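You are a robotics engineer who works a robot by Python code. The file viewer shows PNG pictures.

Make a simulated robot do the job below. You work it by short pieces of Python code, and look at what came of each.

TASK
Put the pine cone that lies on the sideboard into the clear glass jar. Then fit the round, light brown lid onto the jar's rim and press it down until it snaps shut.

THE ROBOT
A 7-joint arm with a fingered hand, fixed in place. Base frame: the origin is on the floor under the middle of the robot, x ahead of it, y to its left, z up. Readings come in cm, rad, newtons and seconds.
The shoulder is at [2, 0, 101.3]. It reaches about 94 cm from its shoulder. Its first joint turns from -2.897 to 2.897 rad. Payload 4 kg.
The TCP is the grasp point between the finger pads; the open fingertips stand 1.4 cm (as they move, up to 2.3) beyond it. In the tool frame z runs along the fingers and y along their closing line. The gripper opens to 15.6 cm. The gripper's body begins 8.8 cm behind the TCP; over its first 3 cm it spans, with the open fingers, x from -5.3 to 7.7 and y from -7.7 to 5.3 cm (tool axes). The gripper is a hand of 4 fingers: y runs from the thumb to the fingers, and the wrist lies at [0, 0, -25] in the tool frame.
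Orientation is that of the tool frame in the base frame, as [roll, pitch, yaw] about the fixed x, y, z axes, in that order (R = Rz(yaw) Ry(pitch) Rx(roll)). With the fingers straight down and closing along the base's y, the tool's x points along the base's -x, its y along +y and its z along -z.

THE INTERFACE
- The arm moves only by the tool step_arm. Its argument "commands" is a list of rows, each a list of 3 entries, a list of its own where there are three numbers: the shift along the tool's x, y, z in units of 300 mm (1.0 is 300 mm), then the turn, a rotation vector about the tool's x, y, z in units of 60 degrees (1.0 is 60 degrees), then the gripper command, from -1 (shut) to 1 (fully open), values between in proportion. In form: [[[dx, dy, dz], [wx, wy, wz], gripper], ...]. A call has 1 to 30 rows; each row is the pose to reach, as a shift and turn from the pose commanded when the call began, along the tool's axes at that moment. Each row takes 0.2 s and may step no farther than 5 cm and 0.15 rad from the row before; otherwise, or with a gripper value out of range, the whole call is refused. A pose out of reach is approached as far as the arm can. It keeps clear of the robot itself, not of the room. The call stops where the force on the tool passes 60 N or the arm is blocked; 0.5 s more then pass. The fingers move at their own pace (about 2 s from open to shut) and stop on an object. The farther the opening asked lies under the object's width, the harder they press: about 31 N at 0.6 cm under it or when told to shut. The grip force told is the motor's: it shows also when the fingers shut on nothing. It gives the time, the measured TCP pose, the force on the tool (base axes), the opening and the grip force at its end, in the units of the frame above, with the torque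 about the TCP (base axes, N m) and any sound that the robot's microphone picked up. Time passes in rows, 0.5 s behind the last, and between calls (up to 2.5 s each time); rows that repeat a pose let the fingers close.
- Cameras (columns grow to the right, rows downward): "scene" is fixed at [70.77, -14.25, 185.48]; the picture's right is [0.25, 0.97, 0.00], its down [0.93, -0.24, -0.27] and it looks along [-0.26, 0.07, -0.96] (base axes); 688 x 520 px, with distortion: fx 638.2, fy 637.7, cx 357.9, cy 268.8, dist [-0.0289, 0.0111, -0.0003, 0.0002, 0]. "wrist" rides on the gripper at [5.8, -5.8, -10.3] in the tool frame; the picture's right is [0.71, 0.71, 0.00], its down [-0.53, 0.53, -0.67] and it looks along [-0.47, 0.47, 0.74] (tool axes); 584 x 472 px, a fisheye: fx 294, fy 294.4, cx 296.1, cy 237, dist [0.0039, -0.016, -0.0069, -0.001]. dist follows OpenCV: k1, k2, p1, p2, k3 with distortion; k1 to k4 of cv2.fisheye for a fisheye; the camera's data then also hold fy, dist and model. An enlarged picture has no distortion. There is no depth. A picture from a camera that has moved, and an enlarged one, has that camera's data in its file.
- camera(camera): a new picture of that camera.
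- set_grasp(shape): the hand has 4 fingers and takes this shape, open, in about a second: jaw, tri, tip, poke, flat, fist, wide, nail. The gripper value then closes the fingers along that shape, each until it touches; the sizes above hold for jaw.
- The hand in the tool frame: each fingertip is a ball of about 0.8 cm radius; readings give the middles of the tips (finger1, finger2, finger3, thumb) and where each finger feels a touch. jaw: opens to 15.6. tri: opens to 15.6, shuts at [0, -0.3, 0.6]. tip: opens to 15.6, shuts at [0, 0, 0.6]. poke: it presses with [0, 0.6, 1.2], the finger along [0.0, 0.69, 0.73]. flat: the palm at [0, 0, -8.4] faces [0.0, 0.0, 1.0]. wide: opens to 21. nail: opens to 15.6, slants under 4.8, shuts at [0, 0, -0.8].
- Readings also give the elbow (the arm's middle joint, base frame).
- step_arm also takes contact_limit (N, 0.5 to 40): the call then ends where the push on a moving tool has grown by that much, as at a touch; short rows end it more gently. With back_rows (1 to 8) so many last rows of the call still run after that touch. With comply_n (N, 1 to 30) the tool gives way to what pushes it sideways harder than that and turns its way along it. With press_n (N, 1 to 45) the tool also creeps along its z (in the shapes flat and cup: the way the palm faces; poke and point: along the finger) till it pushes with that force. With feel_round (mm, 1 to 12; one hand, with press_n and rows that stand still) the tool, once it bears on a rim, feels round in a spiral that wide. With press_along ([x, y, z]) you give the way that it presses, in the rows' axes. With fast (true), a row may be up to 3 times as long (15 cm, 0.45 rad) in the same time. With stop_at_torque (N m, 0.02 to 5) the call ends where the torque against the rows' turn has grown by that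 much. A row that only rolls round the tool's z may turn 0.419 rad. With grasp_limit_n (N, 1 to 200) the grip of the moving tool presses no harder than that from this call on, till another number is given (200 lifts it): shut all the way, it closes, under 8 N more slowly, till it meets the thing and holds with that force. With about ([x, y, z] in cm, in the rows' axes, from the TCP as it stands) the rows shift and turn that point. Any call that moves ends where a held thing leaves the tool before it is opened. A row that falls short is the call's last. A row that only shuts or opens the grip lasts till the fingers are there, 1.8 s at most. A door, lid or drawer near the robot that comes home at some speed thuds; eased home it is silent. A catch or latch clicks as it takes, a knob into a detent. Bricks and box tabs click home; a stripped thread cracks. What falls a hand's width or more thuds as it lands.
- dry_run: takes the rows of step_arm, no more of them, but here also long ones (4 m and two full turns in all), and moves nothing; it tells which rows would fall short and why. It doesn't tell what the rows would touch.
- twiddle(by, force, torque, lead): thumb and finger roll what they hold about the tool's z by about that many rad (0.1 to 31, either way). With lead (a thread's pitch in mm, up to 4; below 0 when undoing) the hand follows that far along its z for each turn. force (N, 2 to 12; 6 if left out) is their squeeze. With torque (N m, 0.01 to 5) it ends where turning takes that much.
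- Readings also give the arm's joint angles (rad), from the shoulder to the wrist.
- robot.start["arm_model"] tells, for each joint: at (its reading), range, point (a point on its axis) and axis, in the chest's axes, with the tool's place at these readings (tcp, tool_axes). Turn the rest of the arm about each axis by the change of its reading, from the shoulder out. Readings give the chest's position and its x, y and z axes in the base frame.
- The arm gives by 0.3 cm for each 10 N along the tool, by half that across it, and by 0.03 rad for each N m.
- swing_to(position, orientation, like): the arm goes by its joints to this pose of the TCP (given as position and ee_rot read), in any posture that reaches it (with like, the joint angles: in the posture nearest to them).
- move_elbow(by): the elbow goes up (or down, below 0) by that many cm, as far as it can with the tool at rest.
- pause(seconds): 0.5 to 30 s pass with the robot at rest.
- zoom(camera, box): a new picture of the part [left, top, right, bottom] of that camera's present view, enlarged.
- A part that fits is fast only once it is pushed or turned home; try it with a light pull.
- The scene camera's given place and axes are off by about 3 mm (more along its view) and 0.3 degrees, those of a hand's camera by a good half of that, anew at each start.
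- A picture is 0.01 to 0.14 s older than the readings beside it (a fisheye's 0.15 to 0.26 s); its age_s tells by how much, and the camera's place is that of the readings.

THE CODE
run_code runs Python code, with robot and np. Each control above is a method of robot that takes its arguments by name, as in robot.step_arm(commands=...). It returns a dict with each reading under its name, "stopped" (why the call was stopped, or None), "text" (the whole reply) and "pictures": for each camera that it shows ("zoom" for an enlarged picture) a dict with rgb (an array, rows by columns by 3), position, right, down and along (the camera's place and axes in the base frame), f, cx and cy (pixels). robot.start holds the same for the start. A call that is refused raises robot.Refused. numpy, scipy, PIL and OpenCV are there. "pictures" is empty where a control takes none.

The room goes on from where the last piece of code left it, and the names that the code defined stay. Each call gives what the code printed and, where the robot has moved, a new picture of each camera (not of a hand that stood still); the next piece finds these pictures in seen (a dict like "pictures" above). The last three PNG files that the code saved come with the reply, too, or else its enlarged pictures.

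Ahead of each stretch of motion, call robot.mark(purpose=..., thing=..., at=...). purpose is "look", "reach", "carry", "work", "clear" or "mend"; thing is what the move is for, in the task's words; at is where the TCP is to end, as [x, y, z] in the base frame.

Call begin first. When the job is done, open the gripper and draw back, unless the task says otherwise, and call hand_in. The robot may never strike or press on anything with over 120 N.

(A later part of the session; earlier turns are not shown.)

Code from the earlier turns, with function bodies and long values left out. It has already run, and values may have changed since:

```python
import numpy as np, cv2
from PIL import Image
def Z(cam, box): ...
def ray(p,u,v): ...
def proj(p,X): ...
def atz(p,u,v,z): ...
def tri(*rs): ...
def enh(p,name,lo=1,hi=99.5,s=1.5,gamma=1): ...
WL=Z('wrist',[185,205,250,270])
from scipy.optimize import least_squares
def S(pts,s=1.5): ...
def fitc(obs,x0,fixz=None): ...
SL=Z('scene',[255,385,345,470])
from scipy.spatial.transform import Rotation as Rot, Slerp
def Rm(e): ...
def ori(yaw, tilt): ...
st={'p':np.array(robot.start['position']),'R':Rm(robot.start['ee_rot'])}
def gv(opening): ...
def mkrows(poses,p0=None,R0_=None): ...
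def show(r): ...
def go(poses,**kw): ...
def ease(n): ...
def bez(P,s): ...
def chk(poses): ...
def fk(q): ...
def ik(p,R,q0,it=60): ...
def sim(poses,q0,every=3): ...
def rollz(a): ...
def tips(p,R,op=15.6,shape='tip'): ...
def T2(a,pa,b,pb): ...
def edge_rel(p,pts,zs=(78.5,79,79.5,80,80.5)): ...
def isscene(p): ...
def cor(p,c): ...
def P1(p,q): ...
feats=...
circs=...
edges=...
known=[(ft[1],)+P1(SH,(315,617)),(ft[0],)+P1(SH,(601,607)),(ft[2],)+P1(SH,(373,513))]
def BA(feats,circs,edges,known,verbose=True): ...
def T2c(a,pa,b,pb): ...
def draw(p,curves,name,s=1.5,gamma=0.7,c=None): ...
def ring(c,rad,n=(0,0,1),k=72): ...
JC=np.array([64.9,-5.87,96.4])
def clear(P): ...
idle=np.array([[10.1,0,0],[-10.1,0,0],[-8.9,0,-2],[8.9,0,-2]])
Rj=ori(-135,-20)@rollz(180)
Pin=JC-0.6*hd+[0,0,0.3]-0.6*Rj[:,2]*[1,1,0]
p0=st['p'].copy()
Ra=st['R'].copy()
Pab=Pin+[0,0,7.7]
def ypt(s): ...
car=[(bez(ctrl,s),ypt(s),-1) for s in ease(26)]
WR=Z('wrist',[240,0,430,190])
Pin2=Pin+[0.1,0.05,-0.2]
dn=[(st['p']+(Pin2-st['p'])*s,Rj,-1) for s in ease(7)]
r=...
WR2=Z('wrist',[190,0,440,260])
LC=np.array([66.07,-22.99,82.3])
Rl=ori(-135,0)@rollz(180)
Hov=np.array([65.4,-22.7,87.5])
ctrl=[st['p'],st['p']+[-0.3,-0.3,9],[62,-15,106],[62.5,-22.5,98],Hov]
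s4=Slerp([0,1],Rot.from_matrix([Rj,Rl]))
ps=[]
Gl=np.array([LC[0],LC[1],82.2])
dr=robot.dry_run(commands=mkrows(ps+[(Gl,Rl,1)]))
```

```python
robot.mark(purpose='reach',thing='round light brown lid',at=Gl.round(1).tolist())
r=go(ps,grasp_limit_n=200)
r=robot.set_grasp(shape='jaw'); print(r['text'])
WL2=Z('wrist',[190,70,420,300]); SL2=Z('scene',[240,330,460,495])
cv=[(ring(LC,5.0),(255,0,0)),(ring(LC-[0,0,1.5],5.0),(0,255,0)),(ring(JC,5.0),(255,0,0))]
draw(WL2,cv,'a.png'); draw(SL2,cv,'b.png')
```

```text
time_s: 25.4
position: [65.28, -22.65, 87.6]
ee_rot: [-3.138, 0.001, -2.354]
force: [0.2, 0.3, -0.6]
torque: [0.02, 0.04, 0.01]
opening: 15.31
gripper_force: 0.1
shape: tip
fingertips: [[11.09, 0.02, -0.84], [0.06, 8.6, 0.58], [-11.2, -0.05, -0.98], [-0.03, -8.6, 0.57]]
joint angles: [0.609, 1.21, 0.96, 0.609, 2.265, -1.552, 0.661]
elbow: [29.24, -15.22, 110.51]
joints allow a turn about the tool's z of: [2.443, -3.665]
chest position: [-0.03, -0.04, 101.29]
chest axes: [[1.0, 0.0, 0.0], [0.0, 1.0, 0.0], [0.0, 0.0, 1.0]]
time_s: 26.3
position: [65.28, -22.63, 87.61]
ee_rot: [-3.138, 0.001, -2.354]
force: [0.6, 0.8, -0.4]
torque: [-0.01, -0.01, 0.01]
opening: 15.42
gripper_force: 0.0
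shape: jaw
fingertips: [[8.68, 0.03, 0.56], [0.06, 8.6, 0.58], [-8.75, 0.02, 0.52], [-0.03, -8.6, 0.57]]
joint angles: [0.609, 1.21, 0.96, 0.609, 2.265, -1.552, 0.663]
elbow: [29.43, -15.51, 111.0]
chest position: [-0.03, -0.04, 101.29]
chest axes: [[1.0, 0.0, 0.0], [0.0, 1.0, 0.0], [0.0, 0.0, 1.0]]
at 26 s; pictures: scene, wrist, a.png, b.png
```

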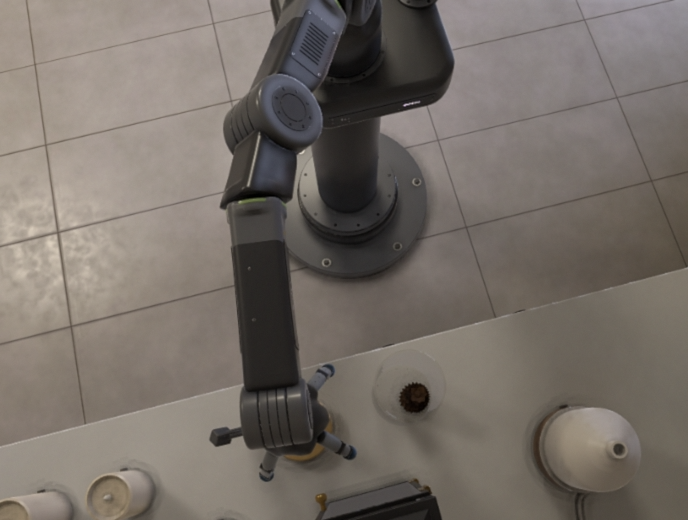

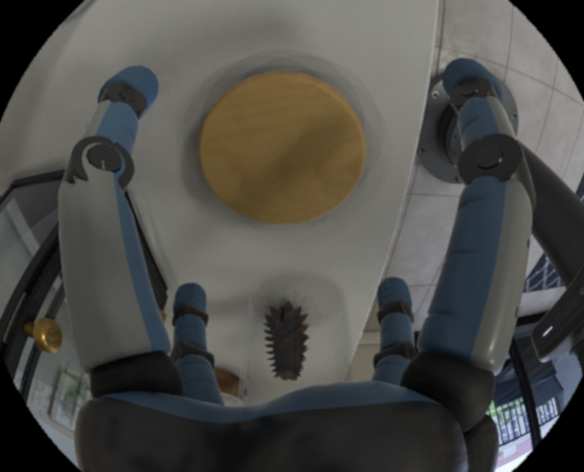

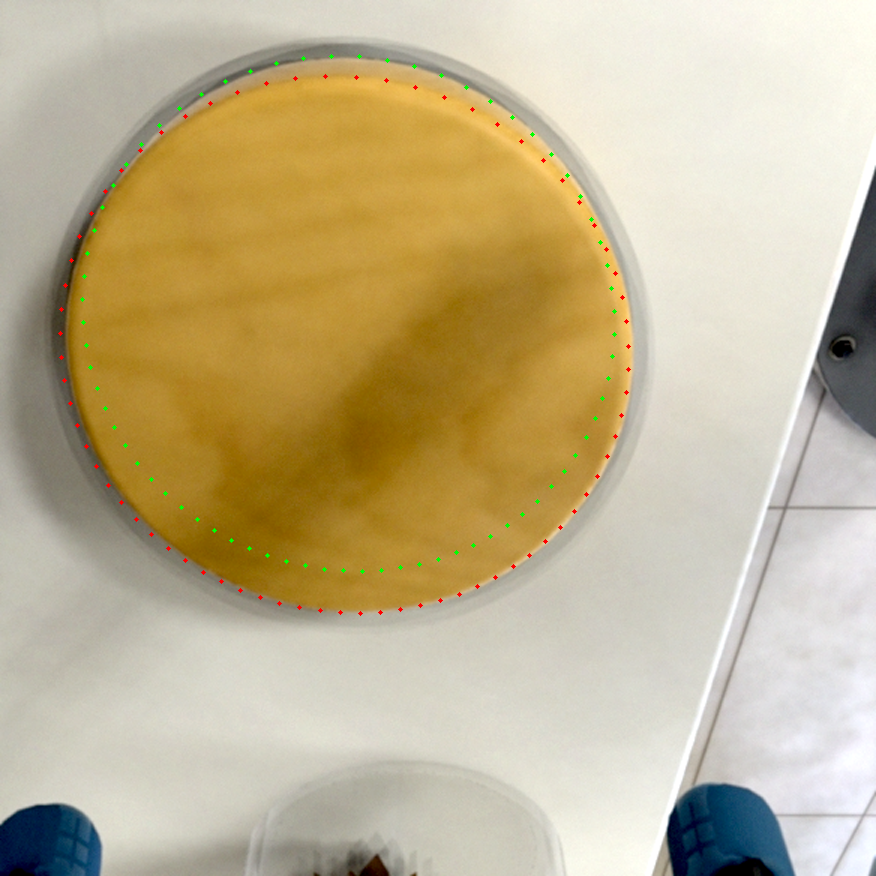

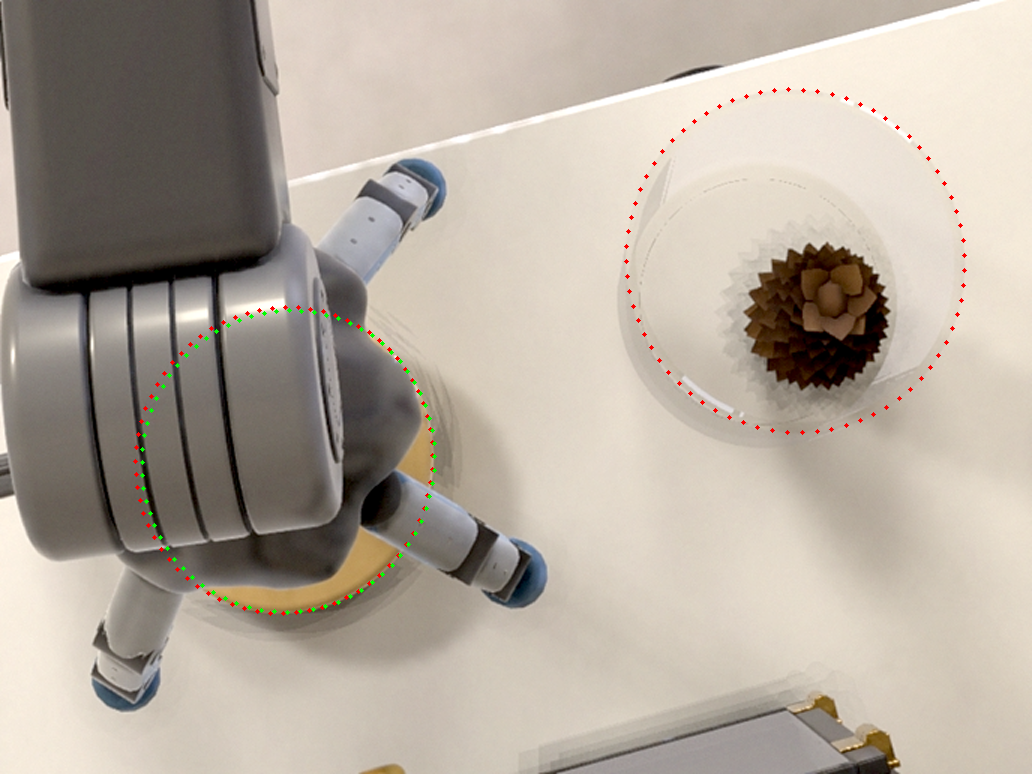

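```python
circs['lid'][0].append((WL2,S([(66,335),(633,350),(360,611),(172,544),(546,541),(98,462),(611,456)])))
circs['jt'][0].append((WR,S([(129,570),(639,580),(375,341),(560,415),(160,702),(470,358),(290,354)])))
circs['jb'][0].append((WR,S([(485,137),(325,335),(611,290),(445,482),(560,428),(361,205),(380,460)])))
circs['jb'][0].append((WR2,np.array([(338,131),(424,225),(400,155)],float)))
cal,O=BA(feats,circs,edges,known)
JC=O['jt'][:3].copy(); LC=O['lid'][:3].copy()
cv=[(ring(JC,O['jt'][3]),(255,0,0)),(ring(O['jb'][:3],O['jb'][3]),(0,0,255))]
def draw(p,curves,name,s=1.5,gamma=0.7,c=None,lo=1):
    a=enh(p,name,s=s,gamma=gamma,lo=lo).copy(); pc=cor(p,cal if c is None else c)
    for X,col in curves:
        uv=(proj(pc,np.array(X))+0.5)*s-0.5
        for q in uv:
            if np.all(np.abs(q)<5000): cv2.circle(a,(int(round(q[0])),int(round(q[1]))),1,col,-1)
    Image.fromarray(a).save(name)
draw(WR,cv,'a.png',gamma=1.5,lo=20); draw(WR2,cv,'b.png',gamma=1.2,lo=15)
draw(WL,[(ring(LC,5.0),(255,0,0)),(ring(LC-[0,0,1.3],5.0),(0,255,0)),(ring([LC[0],LC[1],80],4.6),(0,0,255))],'c.png')
```

```text
cost 7.5 n 153 cal [-0.0754  0.052  -0.0371  0.0005 -0.0041  0.0035  0.0792  0.0679 -0.0983
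 -0.0031  0.0027 -0.0001] edge [ 5.672e+01  8.000e+01 -3.000e-03]
button [73.06 18.04 82.36]
nozzle [80.01 18.12 99.06]
hinge [77.76 -7.82 85.17]
knobA [55.28 20.86 65.75]
lcorner [78.33 -7.78 80.39]
ltop [ 78.68  -7.47 107.8 ]
jt [64.85 -5.87 96.48  4.99]
jb [64.86 -5.86 79.97  4.22]
lid [ 66.02 -23.    82.28   5.  ]
at 26 s; pictures: a.png, b.png, c.png
```

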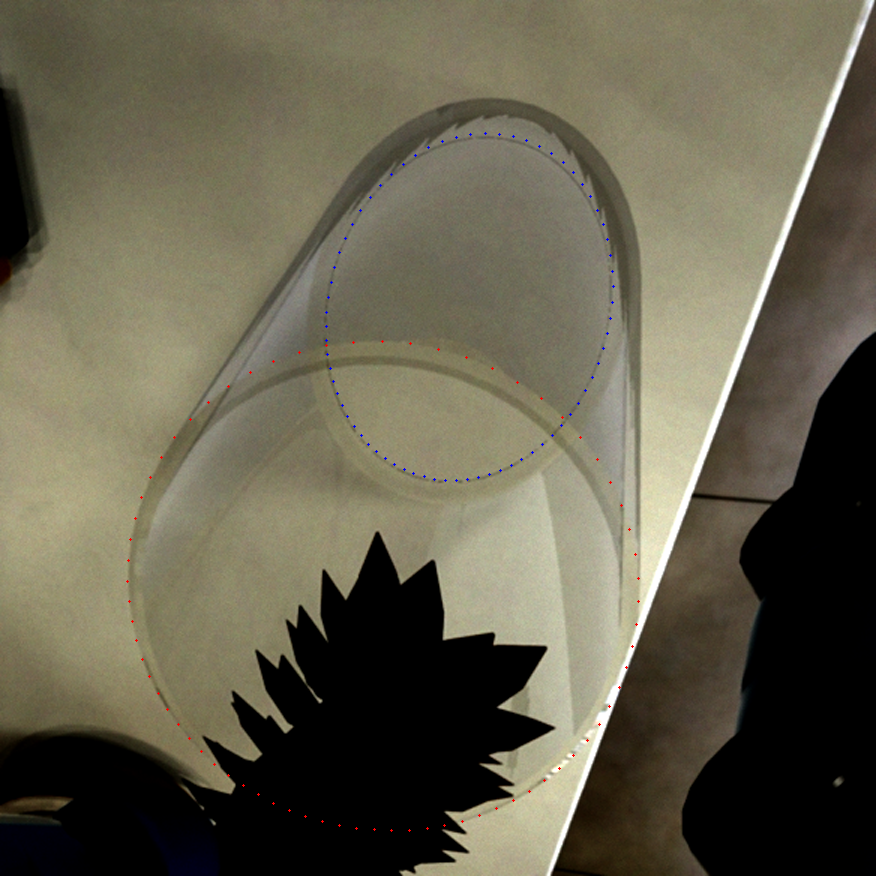

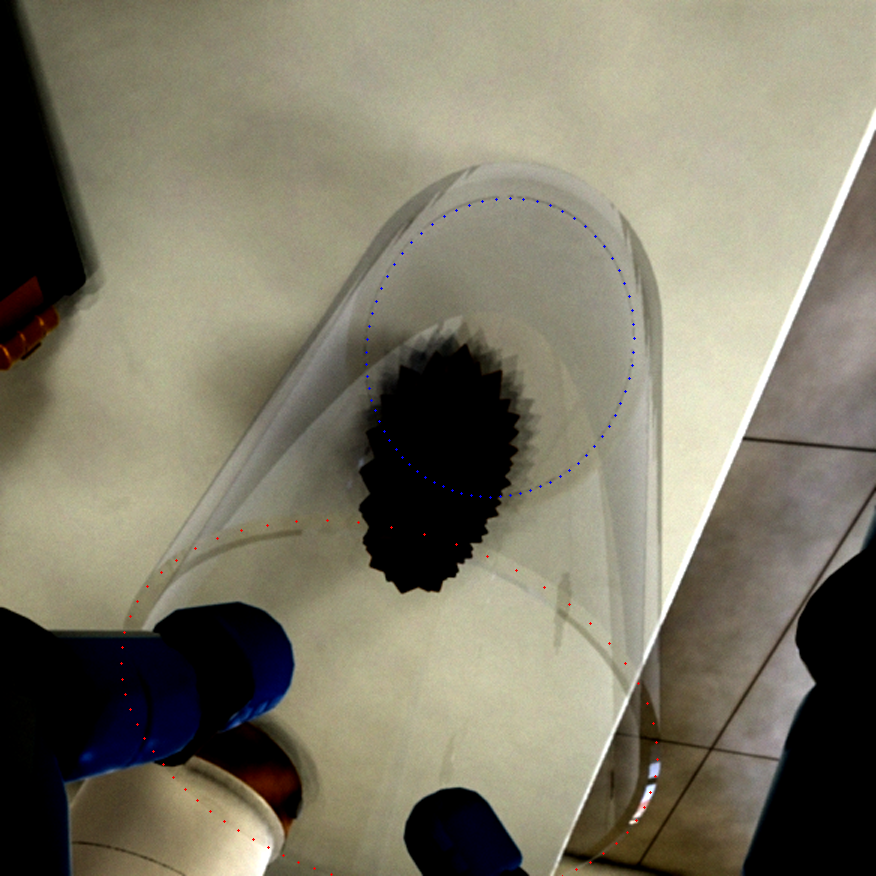

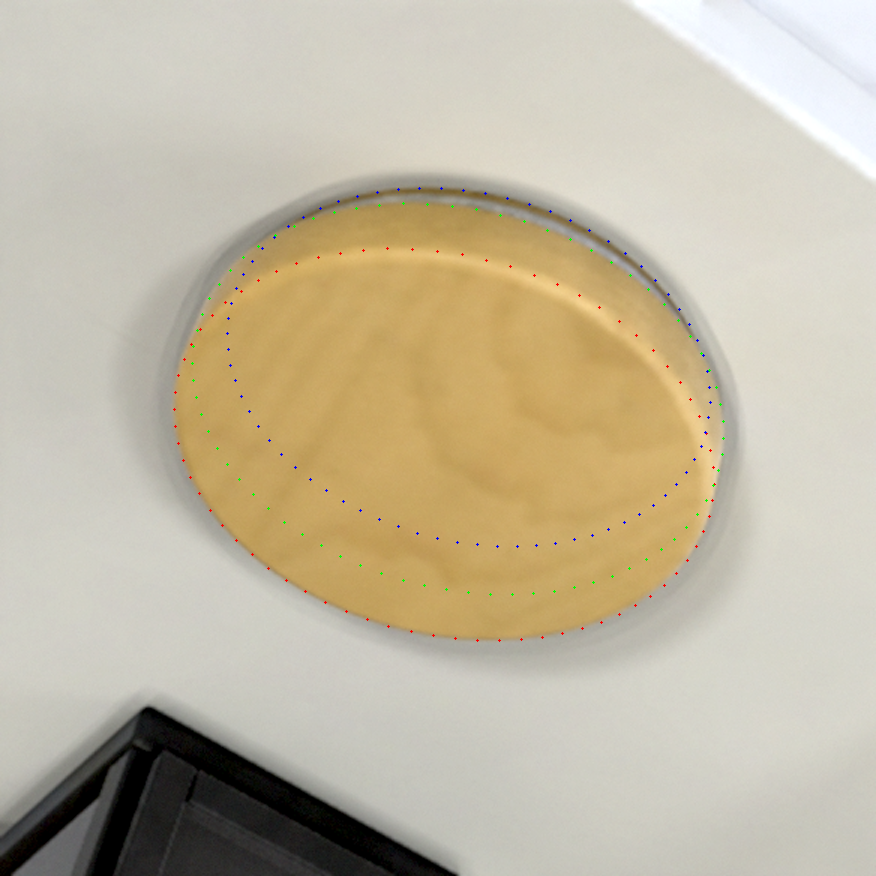

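```python
Gl=np.array([LC[0],LC[1],82.22])
Gc=Gl+np.array([0.05,-0.02,-0.03])
ps=[(bez([st['p'],[Gc[0],Gc[1],85.3],Gc],s),Rl,gv(15.6-3.8*s)) for s in ease(6)]
chk(ps)
robot.mark(purpose='reach',thing='round light brown lid',at=Gl.round(1).tolist())
r=go(ps+[(Gc,Rl,-1)]*2)
WL3=Z('wrist',[130,60,470,400])
draw(WL3,[(ring(LC,5.0),(255,0,0))],'a.png')
```

```text
6 rows; max step 1.23 0.0
time_s: 28.9
position: [66.26, -22.9, 82.19]
ee_rot: [-3.138, 0.001, -2.354]
force: [-0.6, 0.4, -0.8]
mean force: [0.1, -0.02, 0.2]
torque: [0.04, -0.06, -0.04]
opening: 9.32
gripper_force: 30.9
shape: jaw
fingertips: [[5.1, 0.12, 0.63], [0.05, 4.94, 0.49], [-4.99, 0.03, 0.61], [-0.01, -6.01, 0.64]]
touch: [[5.01, 0.06, 0.63], [0.19, 4.4, 0.42], [-4.73, 0.11, 0.58], [0.02, -5.59, 0.66]]
joint angles: [0.586, 1.3, 0.941, 0.572, 2.243, -1.485, 0.651]
elbow: [30.37, -15.56, 107.81]
joints allow a turn about the tool's z of: [2.443, -3.665]
chest position: [-0.03, -0.04, 101.29]
chest axes: [[1.0, 0.0, 0.0], [0.0, 1.0, 0.0], [0.0, 0.0, 1.0]]
at 29 s; pictures: scene, wrist, a.png
```

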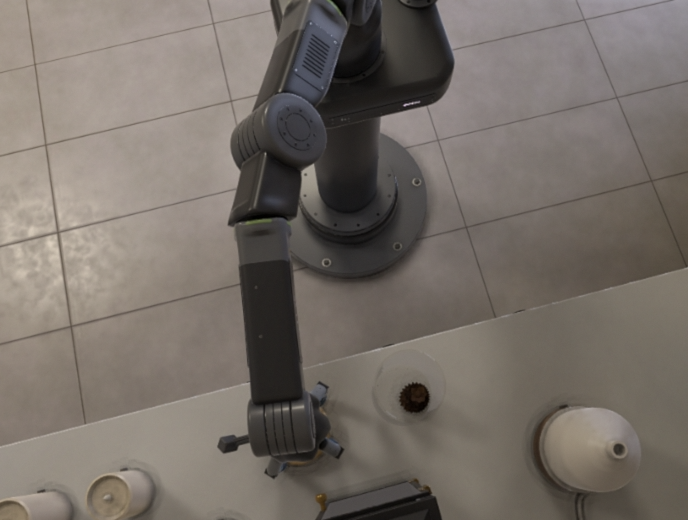

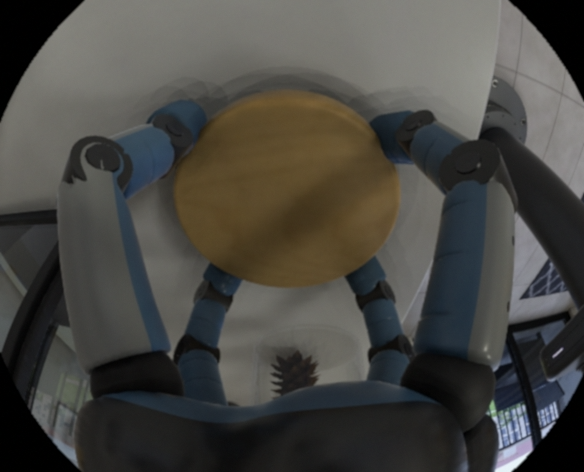

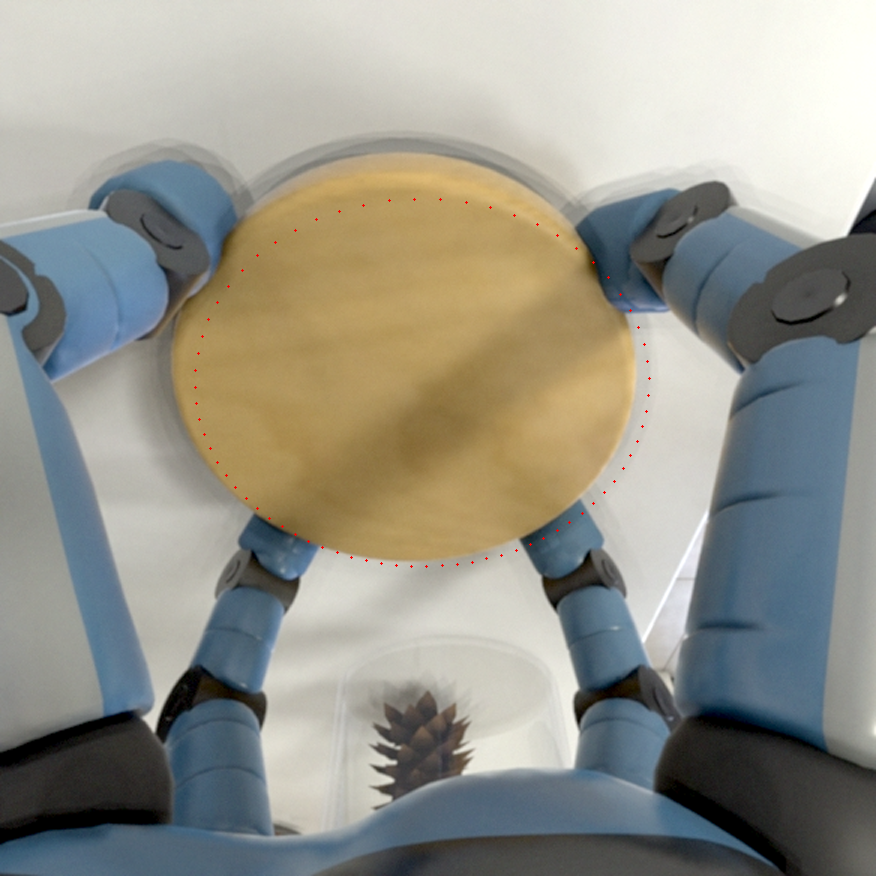

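```python
off=np.array([0.05,-0.55,0])
Hj=np.array([JC[0],JC[1],100.0])-Rl@off
ctrl=[st['p'],st['p']+[-0.8,0.2,9],[60.5,-23,104],[63.5,-11,104],Hj]
ps=[(bez(ctrl,s),Rl,-1) for s in ease(18)]
chk(ps)
lidp=np.vstack([ring(off+[0,0,2.2],4.7,k=24),ring(off+[0,0,1.3],5.0,k=24),[[6.8,0,.6],[-6.8,0,.6],[0,6.8,.6],[0,-7,.6]]])
for p,R,g in ps: print(p.round(1),round(np.linalg.norm(p+[0,0,25]-[2,0,101.3]),1),min((clear(t) for t in lidp@R.T+p),key=lambda a:a[1]))
dr=robot.dry_run(commands=mkrows(ps)); print(dr['text'])
if 'every row is in reach' in dr['text'] and min(clear(t)[1] for p,R,g in ps[4:] for t in lidp@R.T+p)>1.0:
    robot.mark(purpose='carry',thing='round light brown lid',at=(Hj-[0,0,1.3]).round(1).tolist())
    r=go(ps)
    WL4=Z('wrist',[140,0,440,300]); SL4=Z('scene',[340,320,480,450])
    enh(WL4,'a.png'); enh(SL4,'b.png')
```

```text
18 rows; max step 2.84 0.0
[ 66.  -23.   82.5] 68.3 ('board', 0.3)
[ 65.9 -23.   83.4] 68.3 ('board', 1.2)
[ 65.7 -23.   85. ] 68.3 ('board', 2.8)
[ 65.3 -22.8  87.2] 68.2 ('board', 5.0)
[ 64.8 -22.6  90. ] 68.1 ('jar', 7.1)
[ 64.2 -22.1  92.7] 68.0 ('knob', 6.4)
[ 63.7 -21.3  95.2] 68.0 ('jar', 5.9)
[ 63.3 -20.2  97.4] 67.9 ('jar', 4.9)
[ 63.  -18.9  99.2] 67.9 ('jar', 3.8)
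[ 62.9 -17.2 100.6] 67.8 ('jar', 2.9)
[ 63.  -15.3 101.5] 67.7 ('jar', 2.8)
[ 63.2 -13.2 102. ] 67.6 ('jar', 3.3)
[ 63.5 -11.  102. ] 67.5 ('jar', 3.3)
[ 63.8  -8.9 101.6] 67.4 ('jar', 2.9)
[ 64.2  -7.3 101. ] 67.3 ('jar', 2.4)
[ 64.4  -6.2 100.5] 67.2 ('jar', 1.8)
[ 64.5  -5.6 100.1] 67.1 ('jar', 1.4)
[ 64.5  -5.5 100. ] 67.1 ('jar', 1.3)
every row is in reach
fingertips at the last pose, as now bent (base frame): [[60.9, -9.0, 99.3], [61.1, -2.0, 99.4], [67.9, -1.9, 99.3], [68.8, -9.7, 99.4]]
time_s: 33.1
position: [64.61, -5.41, 99.96]
ee_rot: [-3.138, 0.001, -2.354]
force: [-0.4, 0.6, -0.8]
torque: [-0.08, 0.09, 0.01]
opening: 9.32
gripper_force: 31.3
shape: jaw
fingertips: [[5.18, -0.25, 0.58], [-0.02, 4.53, 0.52], [-4.73, -0.08, 0.62], [0.04, -6.23, 0.65]]
touch: [[5.12, -0.21, 0.66], [0.06, 4.2, 0.55], [-4.72, -0.24, 0.67], [0.13, -5.83, 0.45]]
joint angles: [0.447, 0.983, 1.042, 0.745, 2.33, -1.693, 0.967]
elbow: [29.05, -8.96, 118.05]
joints allow a turn about the tool's z of: [2.094, -4.014]
chest position: [-0.03, -0.04, 101.29]
chest axes: [[1.0, 0.0, 0.0], [0.0, 1.0, 0.0], [0.0, 0.0, 1.0]]
at 33 s; pictures: scene, wrist, a.png, b.png
```

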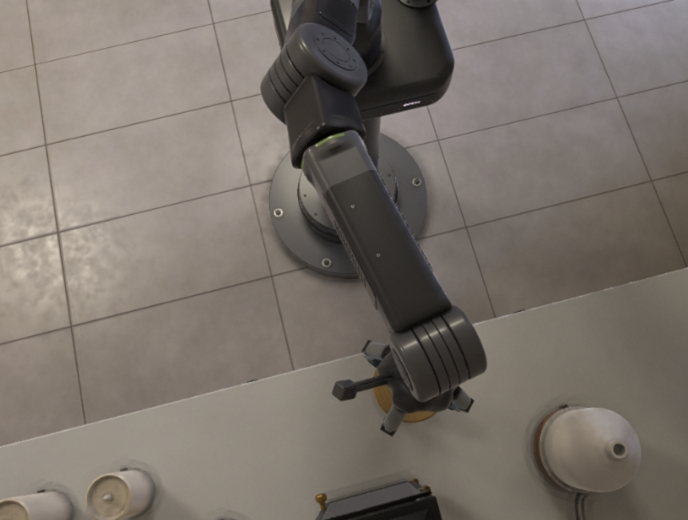

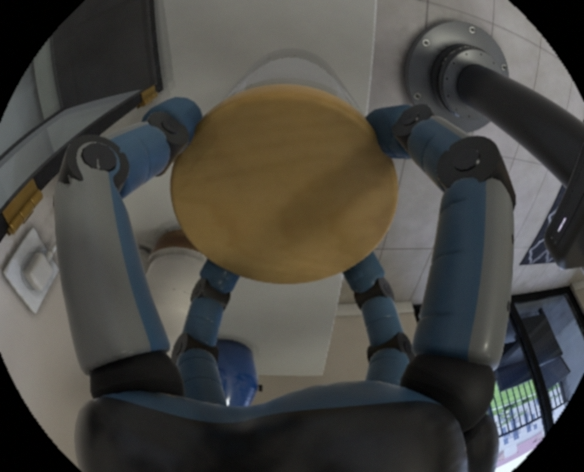

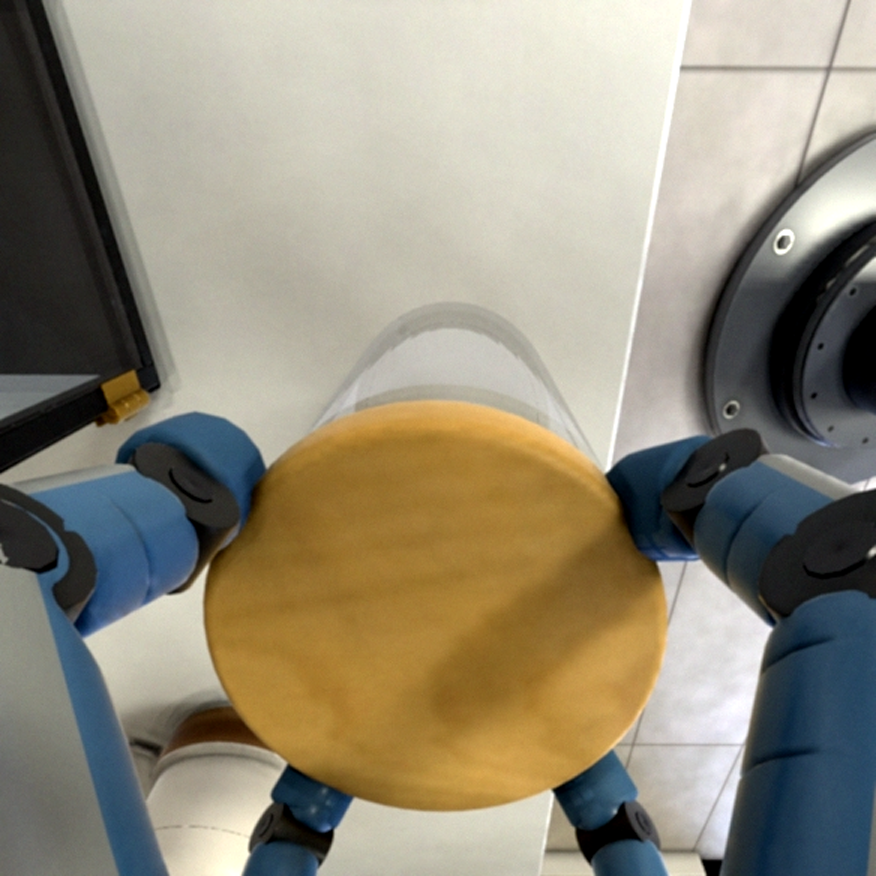

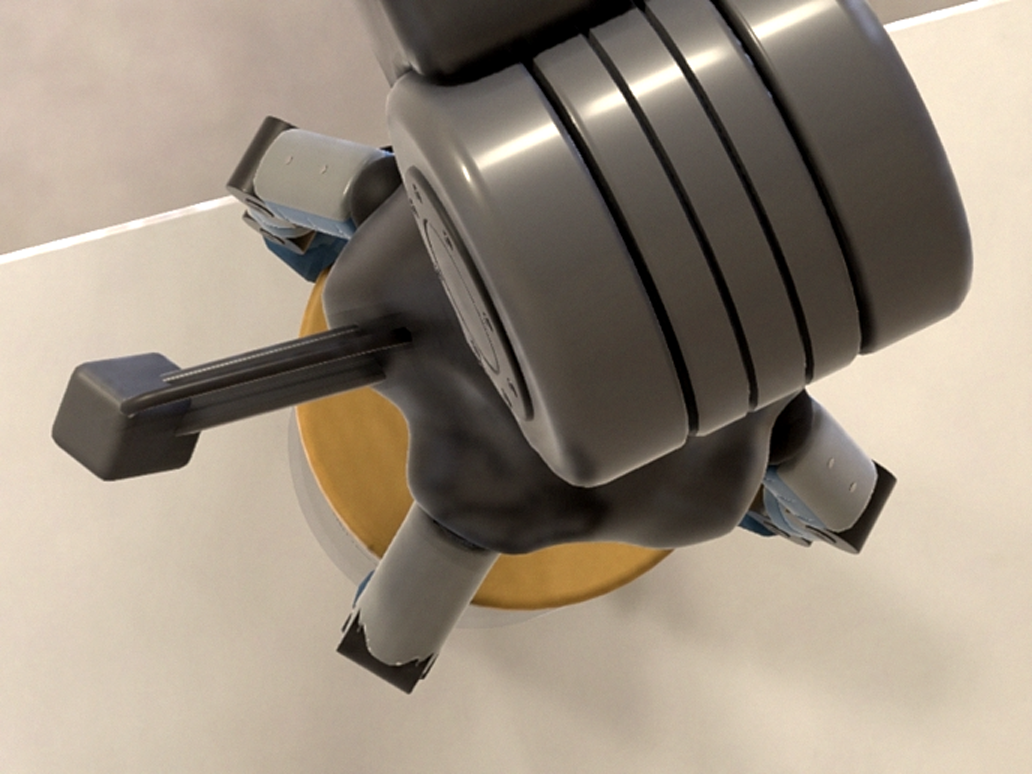

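```python
def lid_edge(p,thr=0.36):
    a=cv2.GaussianBlur(p['rgb'].astype(np.float32),(0,0),1.0)
    sat=(a[...,0]-a[...,2])/(a[...,0]+a[...,2]+10)
    m=((sat>thr*0.5)&(a[...,0]>55)).astype(np.uint8)
    m=cv2.morphologyEx(m,cv2.MORPH_OPEN,np.ones((5,5),np.uint8))
    cs,_=cv2.findContours(m,cv2.RETR_EXTERNAL,cv2.CHAIN_APPROX_NONE)
    return cs,m
def sil_res(pc,pts,C,n,rad=5.0,th=1.3):
    P=np.vstack([ring(C,rad,n,180),ring(C-th*n,rad,n,180)])
    hull=cv2.convexHull(proj(pc,P).astype(np.float32))
    sc_=np.linalg.norm(C-pc['position'])/pc['f']
    return np.array([cv2.pointPolygonTest(hull,(float(u),float(v)),True) for u,v in pts])*sc_
def nrm(a,b): n=np.array([a,b,1.]); return n/np.linalg.norm(n)
def fit_lid(obs,C0,free_tilt=True):
    def res(x):
        out=[]
        for p,pts in obs: out+=list(sil_res(cor(p,cal),pts,x[:3],nrm(*x[3:5]))*np.sqrt(60/len(pts)))
        return np.r_[out,x[3:5]*(0.5 if free_tilt else 1000)]
    s=least_squares(res,np.r_[C0,0.001,0.001],diff_step=None,x_scale=[1,1,1,.2,.2],loss='soft_l1',f_scale=0.04,jac=lambda x:np.array([(res(x+e)-res(x-e))/(2*e.sum()) for e in np.diag([.01,.01,.01,.002,.002])]).T)
    return s.x,np.median(np.abs(s.fun))
def near_pts(p,C,tol=0.35):
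    cs,m=lid_edge(p); pts=np.vstack([c[:,0,:] for c in cs if cv2.contourArea(c)>300]).astype(float)[::4]
    return pts[np.abs(sil_res(cor(p,cal),pts,C,nrm(0,0)))<tol]
pn=np.array(r['position']); Rn=Rm(r['ee_rot'])
C0=pn+Rn@[0.22,-0.85,-0.08]; print('guess',C0.round(2))
pw=near_pts(WL4,C0); ps_=near_pts(SL4,C0,0.25); print(len(pw),len(ps_))
for ft_ in (True,False):
    print('wrist',fit_lid([(WL4,pw)],C0,ft_))
    x,e=fit_lid([(WL4,pw),(SL4,ps_)],C0,ft_); print('both',x.round(3),e,'tool',(Rn.T@(x[:3]-pn)).round(2))
# same method on the lid as it lay on the table (bias check)
print('table',fit_lid([(WL2,near_pts(WL2,LC))],LC), fit_lid([(WL2,near_pts(WL2,LC)),(SL,near_pts(SL,LC))],LC,False))
print('gripped on table',fit_lid([(WL3,near_pts(WL3,LC+[0.5,-0.3,0],0.45))],LC))
print('jar',JC)
cv=[(ring(x[:3],5.0),(255,0,0)),(ring(x[:3]-[0,0,1.3],5.0),(0,255,0)),(ring(JC,5.0),(0,0,255)),(ring([JC[0],JC[1],80.3],5.0),(0,0,255))]
draw(WL4,cv,'a.png'); draw(SL4,cv,'b.png')
```

```text
guess [ 65.06  -6.17 100.04]
189 74
wrist (array([ 6.49716465e+01, -6.06913307e+00,  1.00098498e+02,  4.50876310e-03,
       -1.60173753e-02]), np.float64(0.007658575549243711))
both [ 6.49420e+01 -6.05700e+00  1.00085e+02 -3.00000e-03 -1.70000e-02] 0.011094170101682899 tool [ 0.22 -0.69 -0.12]
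wrist (array([ 6.49609492e+01, -6.06339511e+00,  1.00138505e+02,  1.67311114e-07,
       -6.49385366e-07]), np.float64(0.009506944053906083))
both [ 64.943  -6.047 100.127  -0.     -0.   ] 0.013222937542247098 tool [ 0.22 -0.69 -0.17]
table (array([ 6.59737616e+01, -2.29386546e+01,  8.22334839e+01, -1.24081401e-02,
        1.73307995e-02]), np.float64(0.0069387272891206254)) (array([ 6.59963511e+01, -2.30050870e+01,  8.22657887e+01,  1.24426868e-07,
        6.37550338e-07]), np.float64(0.010409763543793018))
gripped on table (array([ 6.63767820e+01, -2.32942085e+01,  8.22021082e+01, -7.27120461e-03,
       -1.48949960e-02]), np.float64(0.015835016537110336))
jar [64.85295776 -5.87475512 96.48325542]
at 33 s; pictures: a.png, b.png
```

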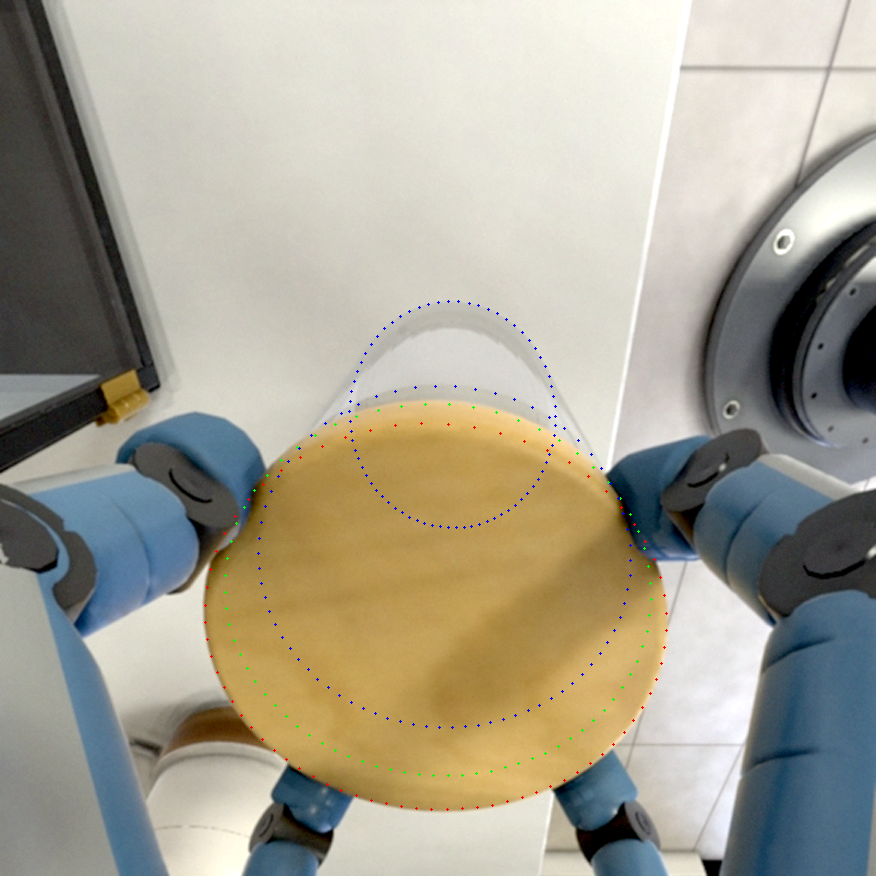

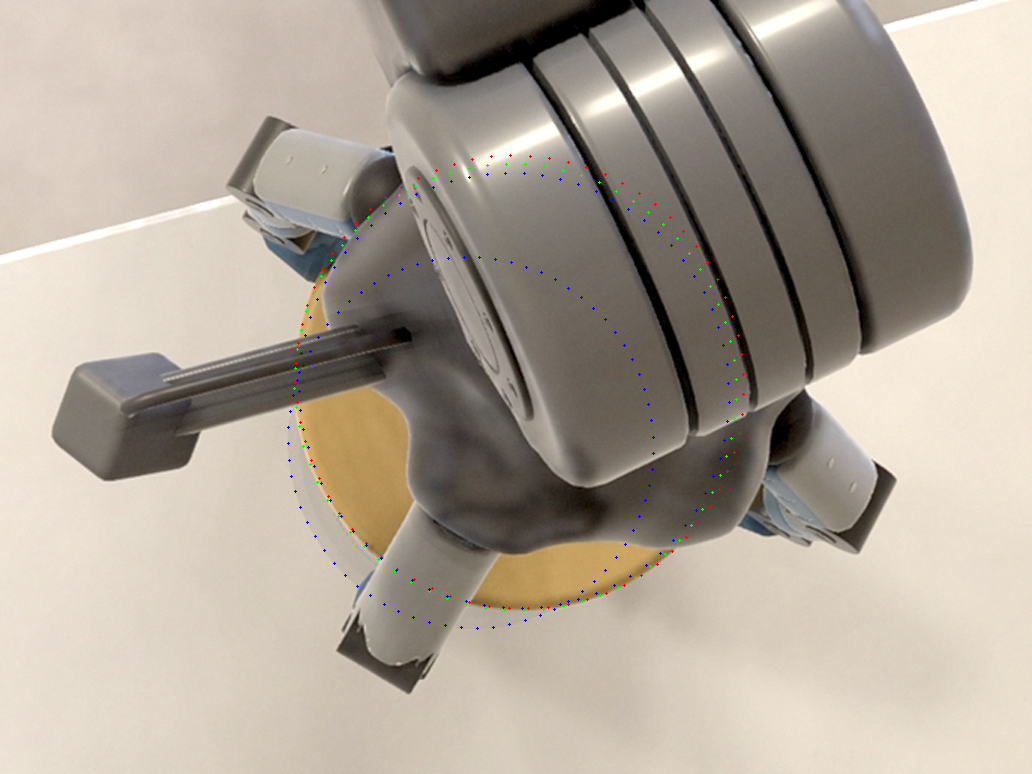

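```python
dxy=np.r_[JC[:2]-np.array([64.94,-6.05]),0]
b=st['p'].copy()
ps=[(b+dxy*min(1,(i+1)/2)-[0,0,dz],Rl,-1) for i,dz in enumerate([0.3,0.7,1.0,1.25,1.45,1.65,1.85,2.05,2.25,2.4])]
r=go(ps,contact_limit=6)
WL5=Z('wrist',[140,20,440,320]); SL5=Z('scene',[340,320,480,450])
pn=np.array(r['position']); Rn=Rm(r['ee_rot'])
C0=pn+Rn@[0.22,-0.69,-0.15]
x,e=fit_lid([(WL5,near_pts(WL5,C0)),(SL5,near_pts(SL5,C0,0.25))],C0); print('lid',x.round(3),e,'tool',(Rn.T@(x[:3]-pn)).round(2))
cv=[(ring(x[:3],5.0,nrm(*x[3:])),(255,0,0)),(ring(JC,5.0),(0,0,255)),(ring([JC[0],JC[1],80.3],5.0),(0,0,255))]
draw(WL5,cv,'a.png'); draw(SL5,cv,'b.png')
```

```text
time_s: 35.5
position: [64.46, -5.23, 97.72]
ee_rot: [-3.137, 0.001, -2.354]
force: [-0.2, 0.7, 3.5]
torque: [0.0, -0.08, 0.04]
opening: 9.32
gripper_force: 30.9
shape: jaw
fingertips: [[5.17, -0.29, 0.59], [0.09, 4.51, 0.53], [-4.78, -0.36, 0.55], [0.0, -6.32, 0.66]]
touch: [[5.07, -0.24, 0.67], [0.14, 4.09, 0.67], [-4.73, -0.3, 0.63], [0.16, -5.79, 0.42]]
joint angles: [0.482, 0.983, 1.044, 0.833, 2.332, -1.632, 0.997]
elbow: [28.08, -10.1, 117.82]
joints allow a turn about the tool's z of: [2.094, -4.014]
chest position: [-0.04, -0.04, 101.29]
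chest axes: [[1.0, 0.0, 0.0001], [0.0, 1.0, 0.0], [-0.0001, 0.0, 1.0]]
lid [ 6.4865e+01 -5.9700e+00  9.7742e+01 -1.9000e-02 -1.7000e-02] 0.019075075908992142 tool [ 0.24 -0.81 -0.02]
at 36 s; pictures: scene, wrist, a.png, b.png
```

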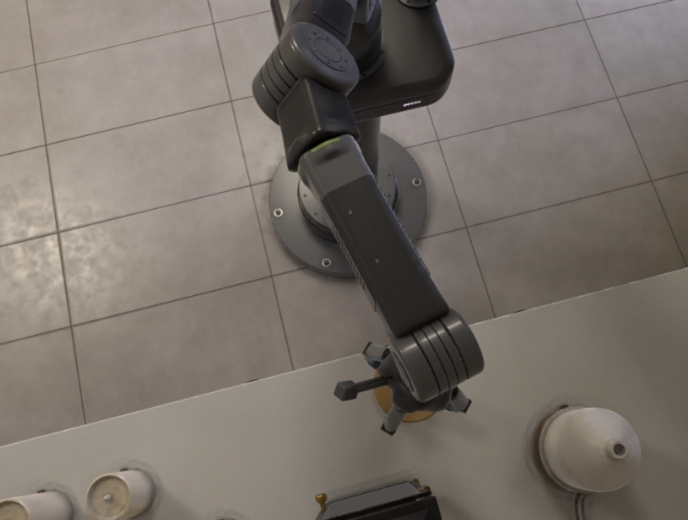

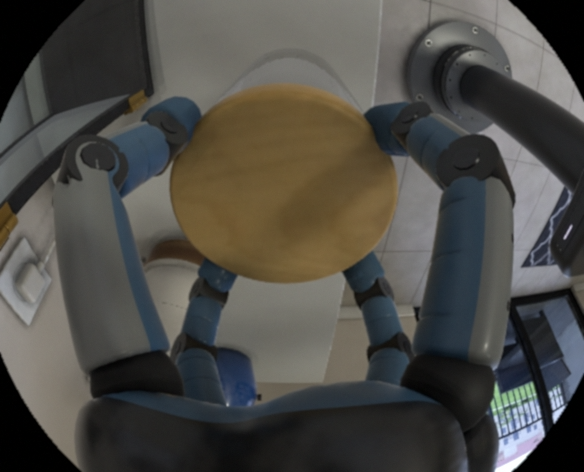

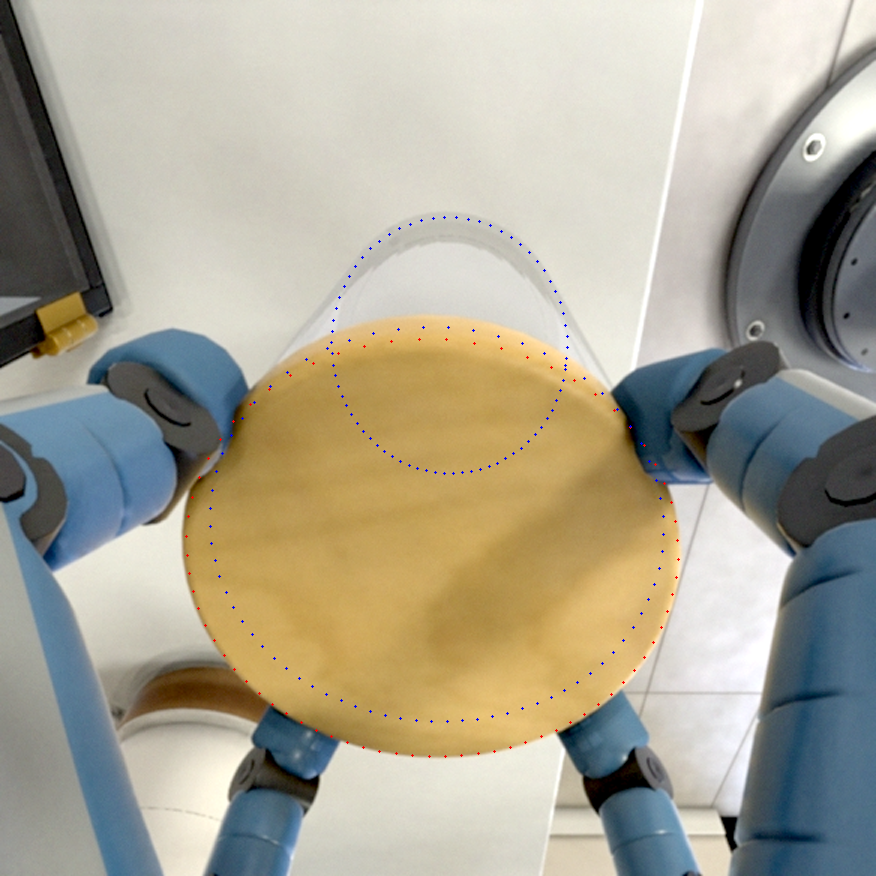

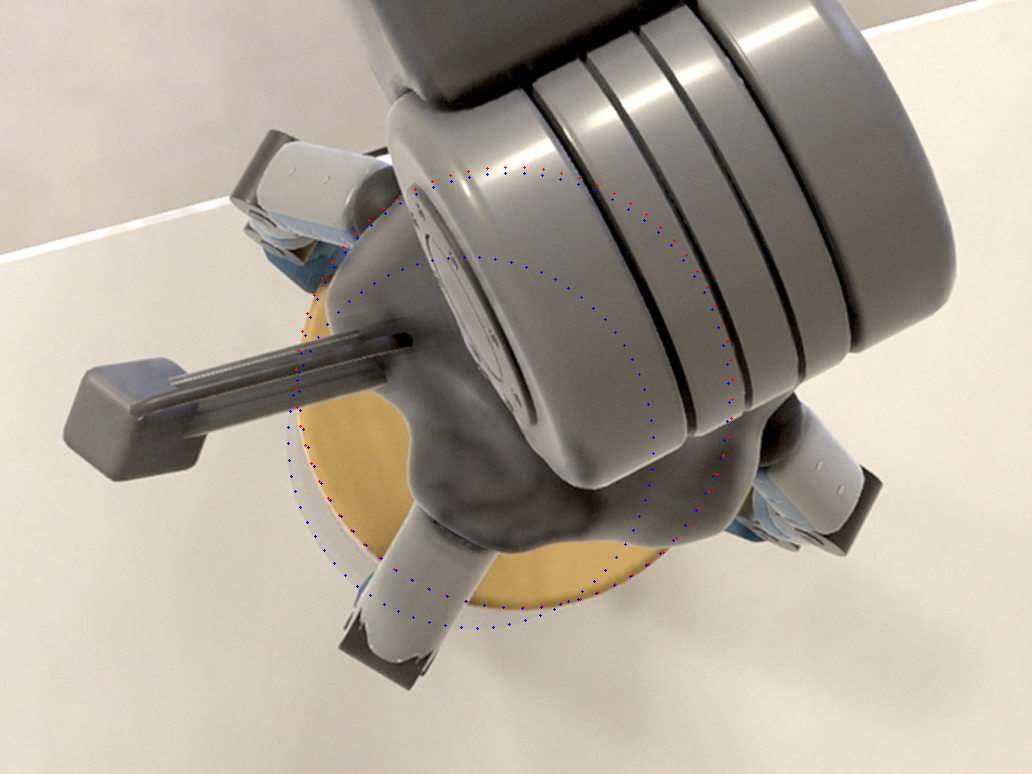

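```python
robot.mark(purpose='work',thing='round light brown lid',at=[64.5,-5.2,97.4])
r=go([(st['p'],st['R'],-1)]*8,press_n=30)
WL6=Z('wrist',[140,20,440,320]); SL6=Z('scene',[340,320,480,450])
pn=np.array(r['position']); Rn=Rm(r['ee_rot'])
C0=pn+Rn@[0.22,-0.75,-0.2]
x,e=fit_lid([(WL6,near_pts(WL6,C0)),(SL6,near_pts(SL6,C0,0.25))],C0); print('lid',x.round(3),e,'tool',(Rn.T@(x[:3]-pn)).round(2))
cv=[(ring(x[:3],5.0,nrm(*x[3:])),(255,0,0)),(ring(JC,5.0),(0,0,255)),(ring([JC[0],JC[1],80.3],5.0),(0,0,255))]
draw(WL6,cv,'a.png'); draw(SL6,cv,'b.png')
```

```text
time_s: 37.3
position: [64.46, -5.29, 97.54]
ee_rot: [-3.127, -0.007, -2.352]
force: [1.4, -0.9, 29.8]
mean force: [0.84, 0.16, 23.79]
torque: [-0.36, 0.28, 0.11]
opening: 9.31
gripper_force: 31.1
shape: jaw
fingertips: [[5.18, -0.14, 0.51], [0.02, 4.57, 0.54], [-4.86, -0.14, 0.49], [0.0, -6.12, 0.58]]
touch: [[5.06, -0.23, 0.77], [0.13, 4.22, 0.6], [-4.63, -0.19, 0.69], [0.09, -5.79, 0.65]]
joint angles: [0.48, 0.981, 1.04, 0.84, 2.325, -1.627, 0.998]
elbow: [28.33, -10.09, 117.77]
joints allow a turn about the tool's z of: [2.094, -4.014]
chest position: [-0.08, -0.04, 101.29]
chest axes: [[1.0, 0.0, 0.0005], [0.0, 1.0, 0.0], [-0.0005, 0.0, 1.0]]
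heard: snap
lid [ 6.4845e+01 -5.9110e+00  9.7768e+01 -2.6000e-02 -1.0000e-03] 0.010740997430665943 tool [ 0.17 -0.71 -0.22]
at 37 s; pictures: scene, wrist, a.png, b.png
```

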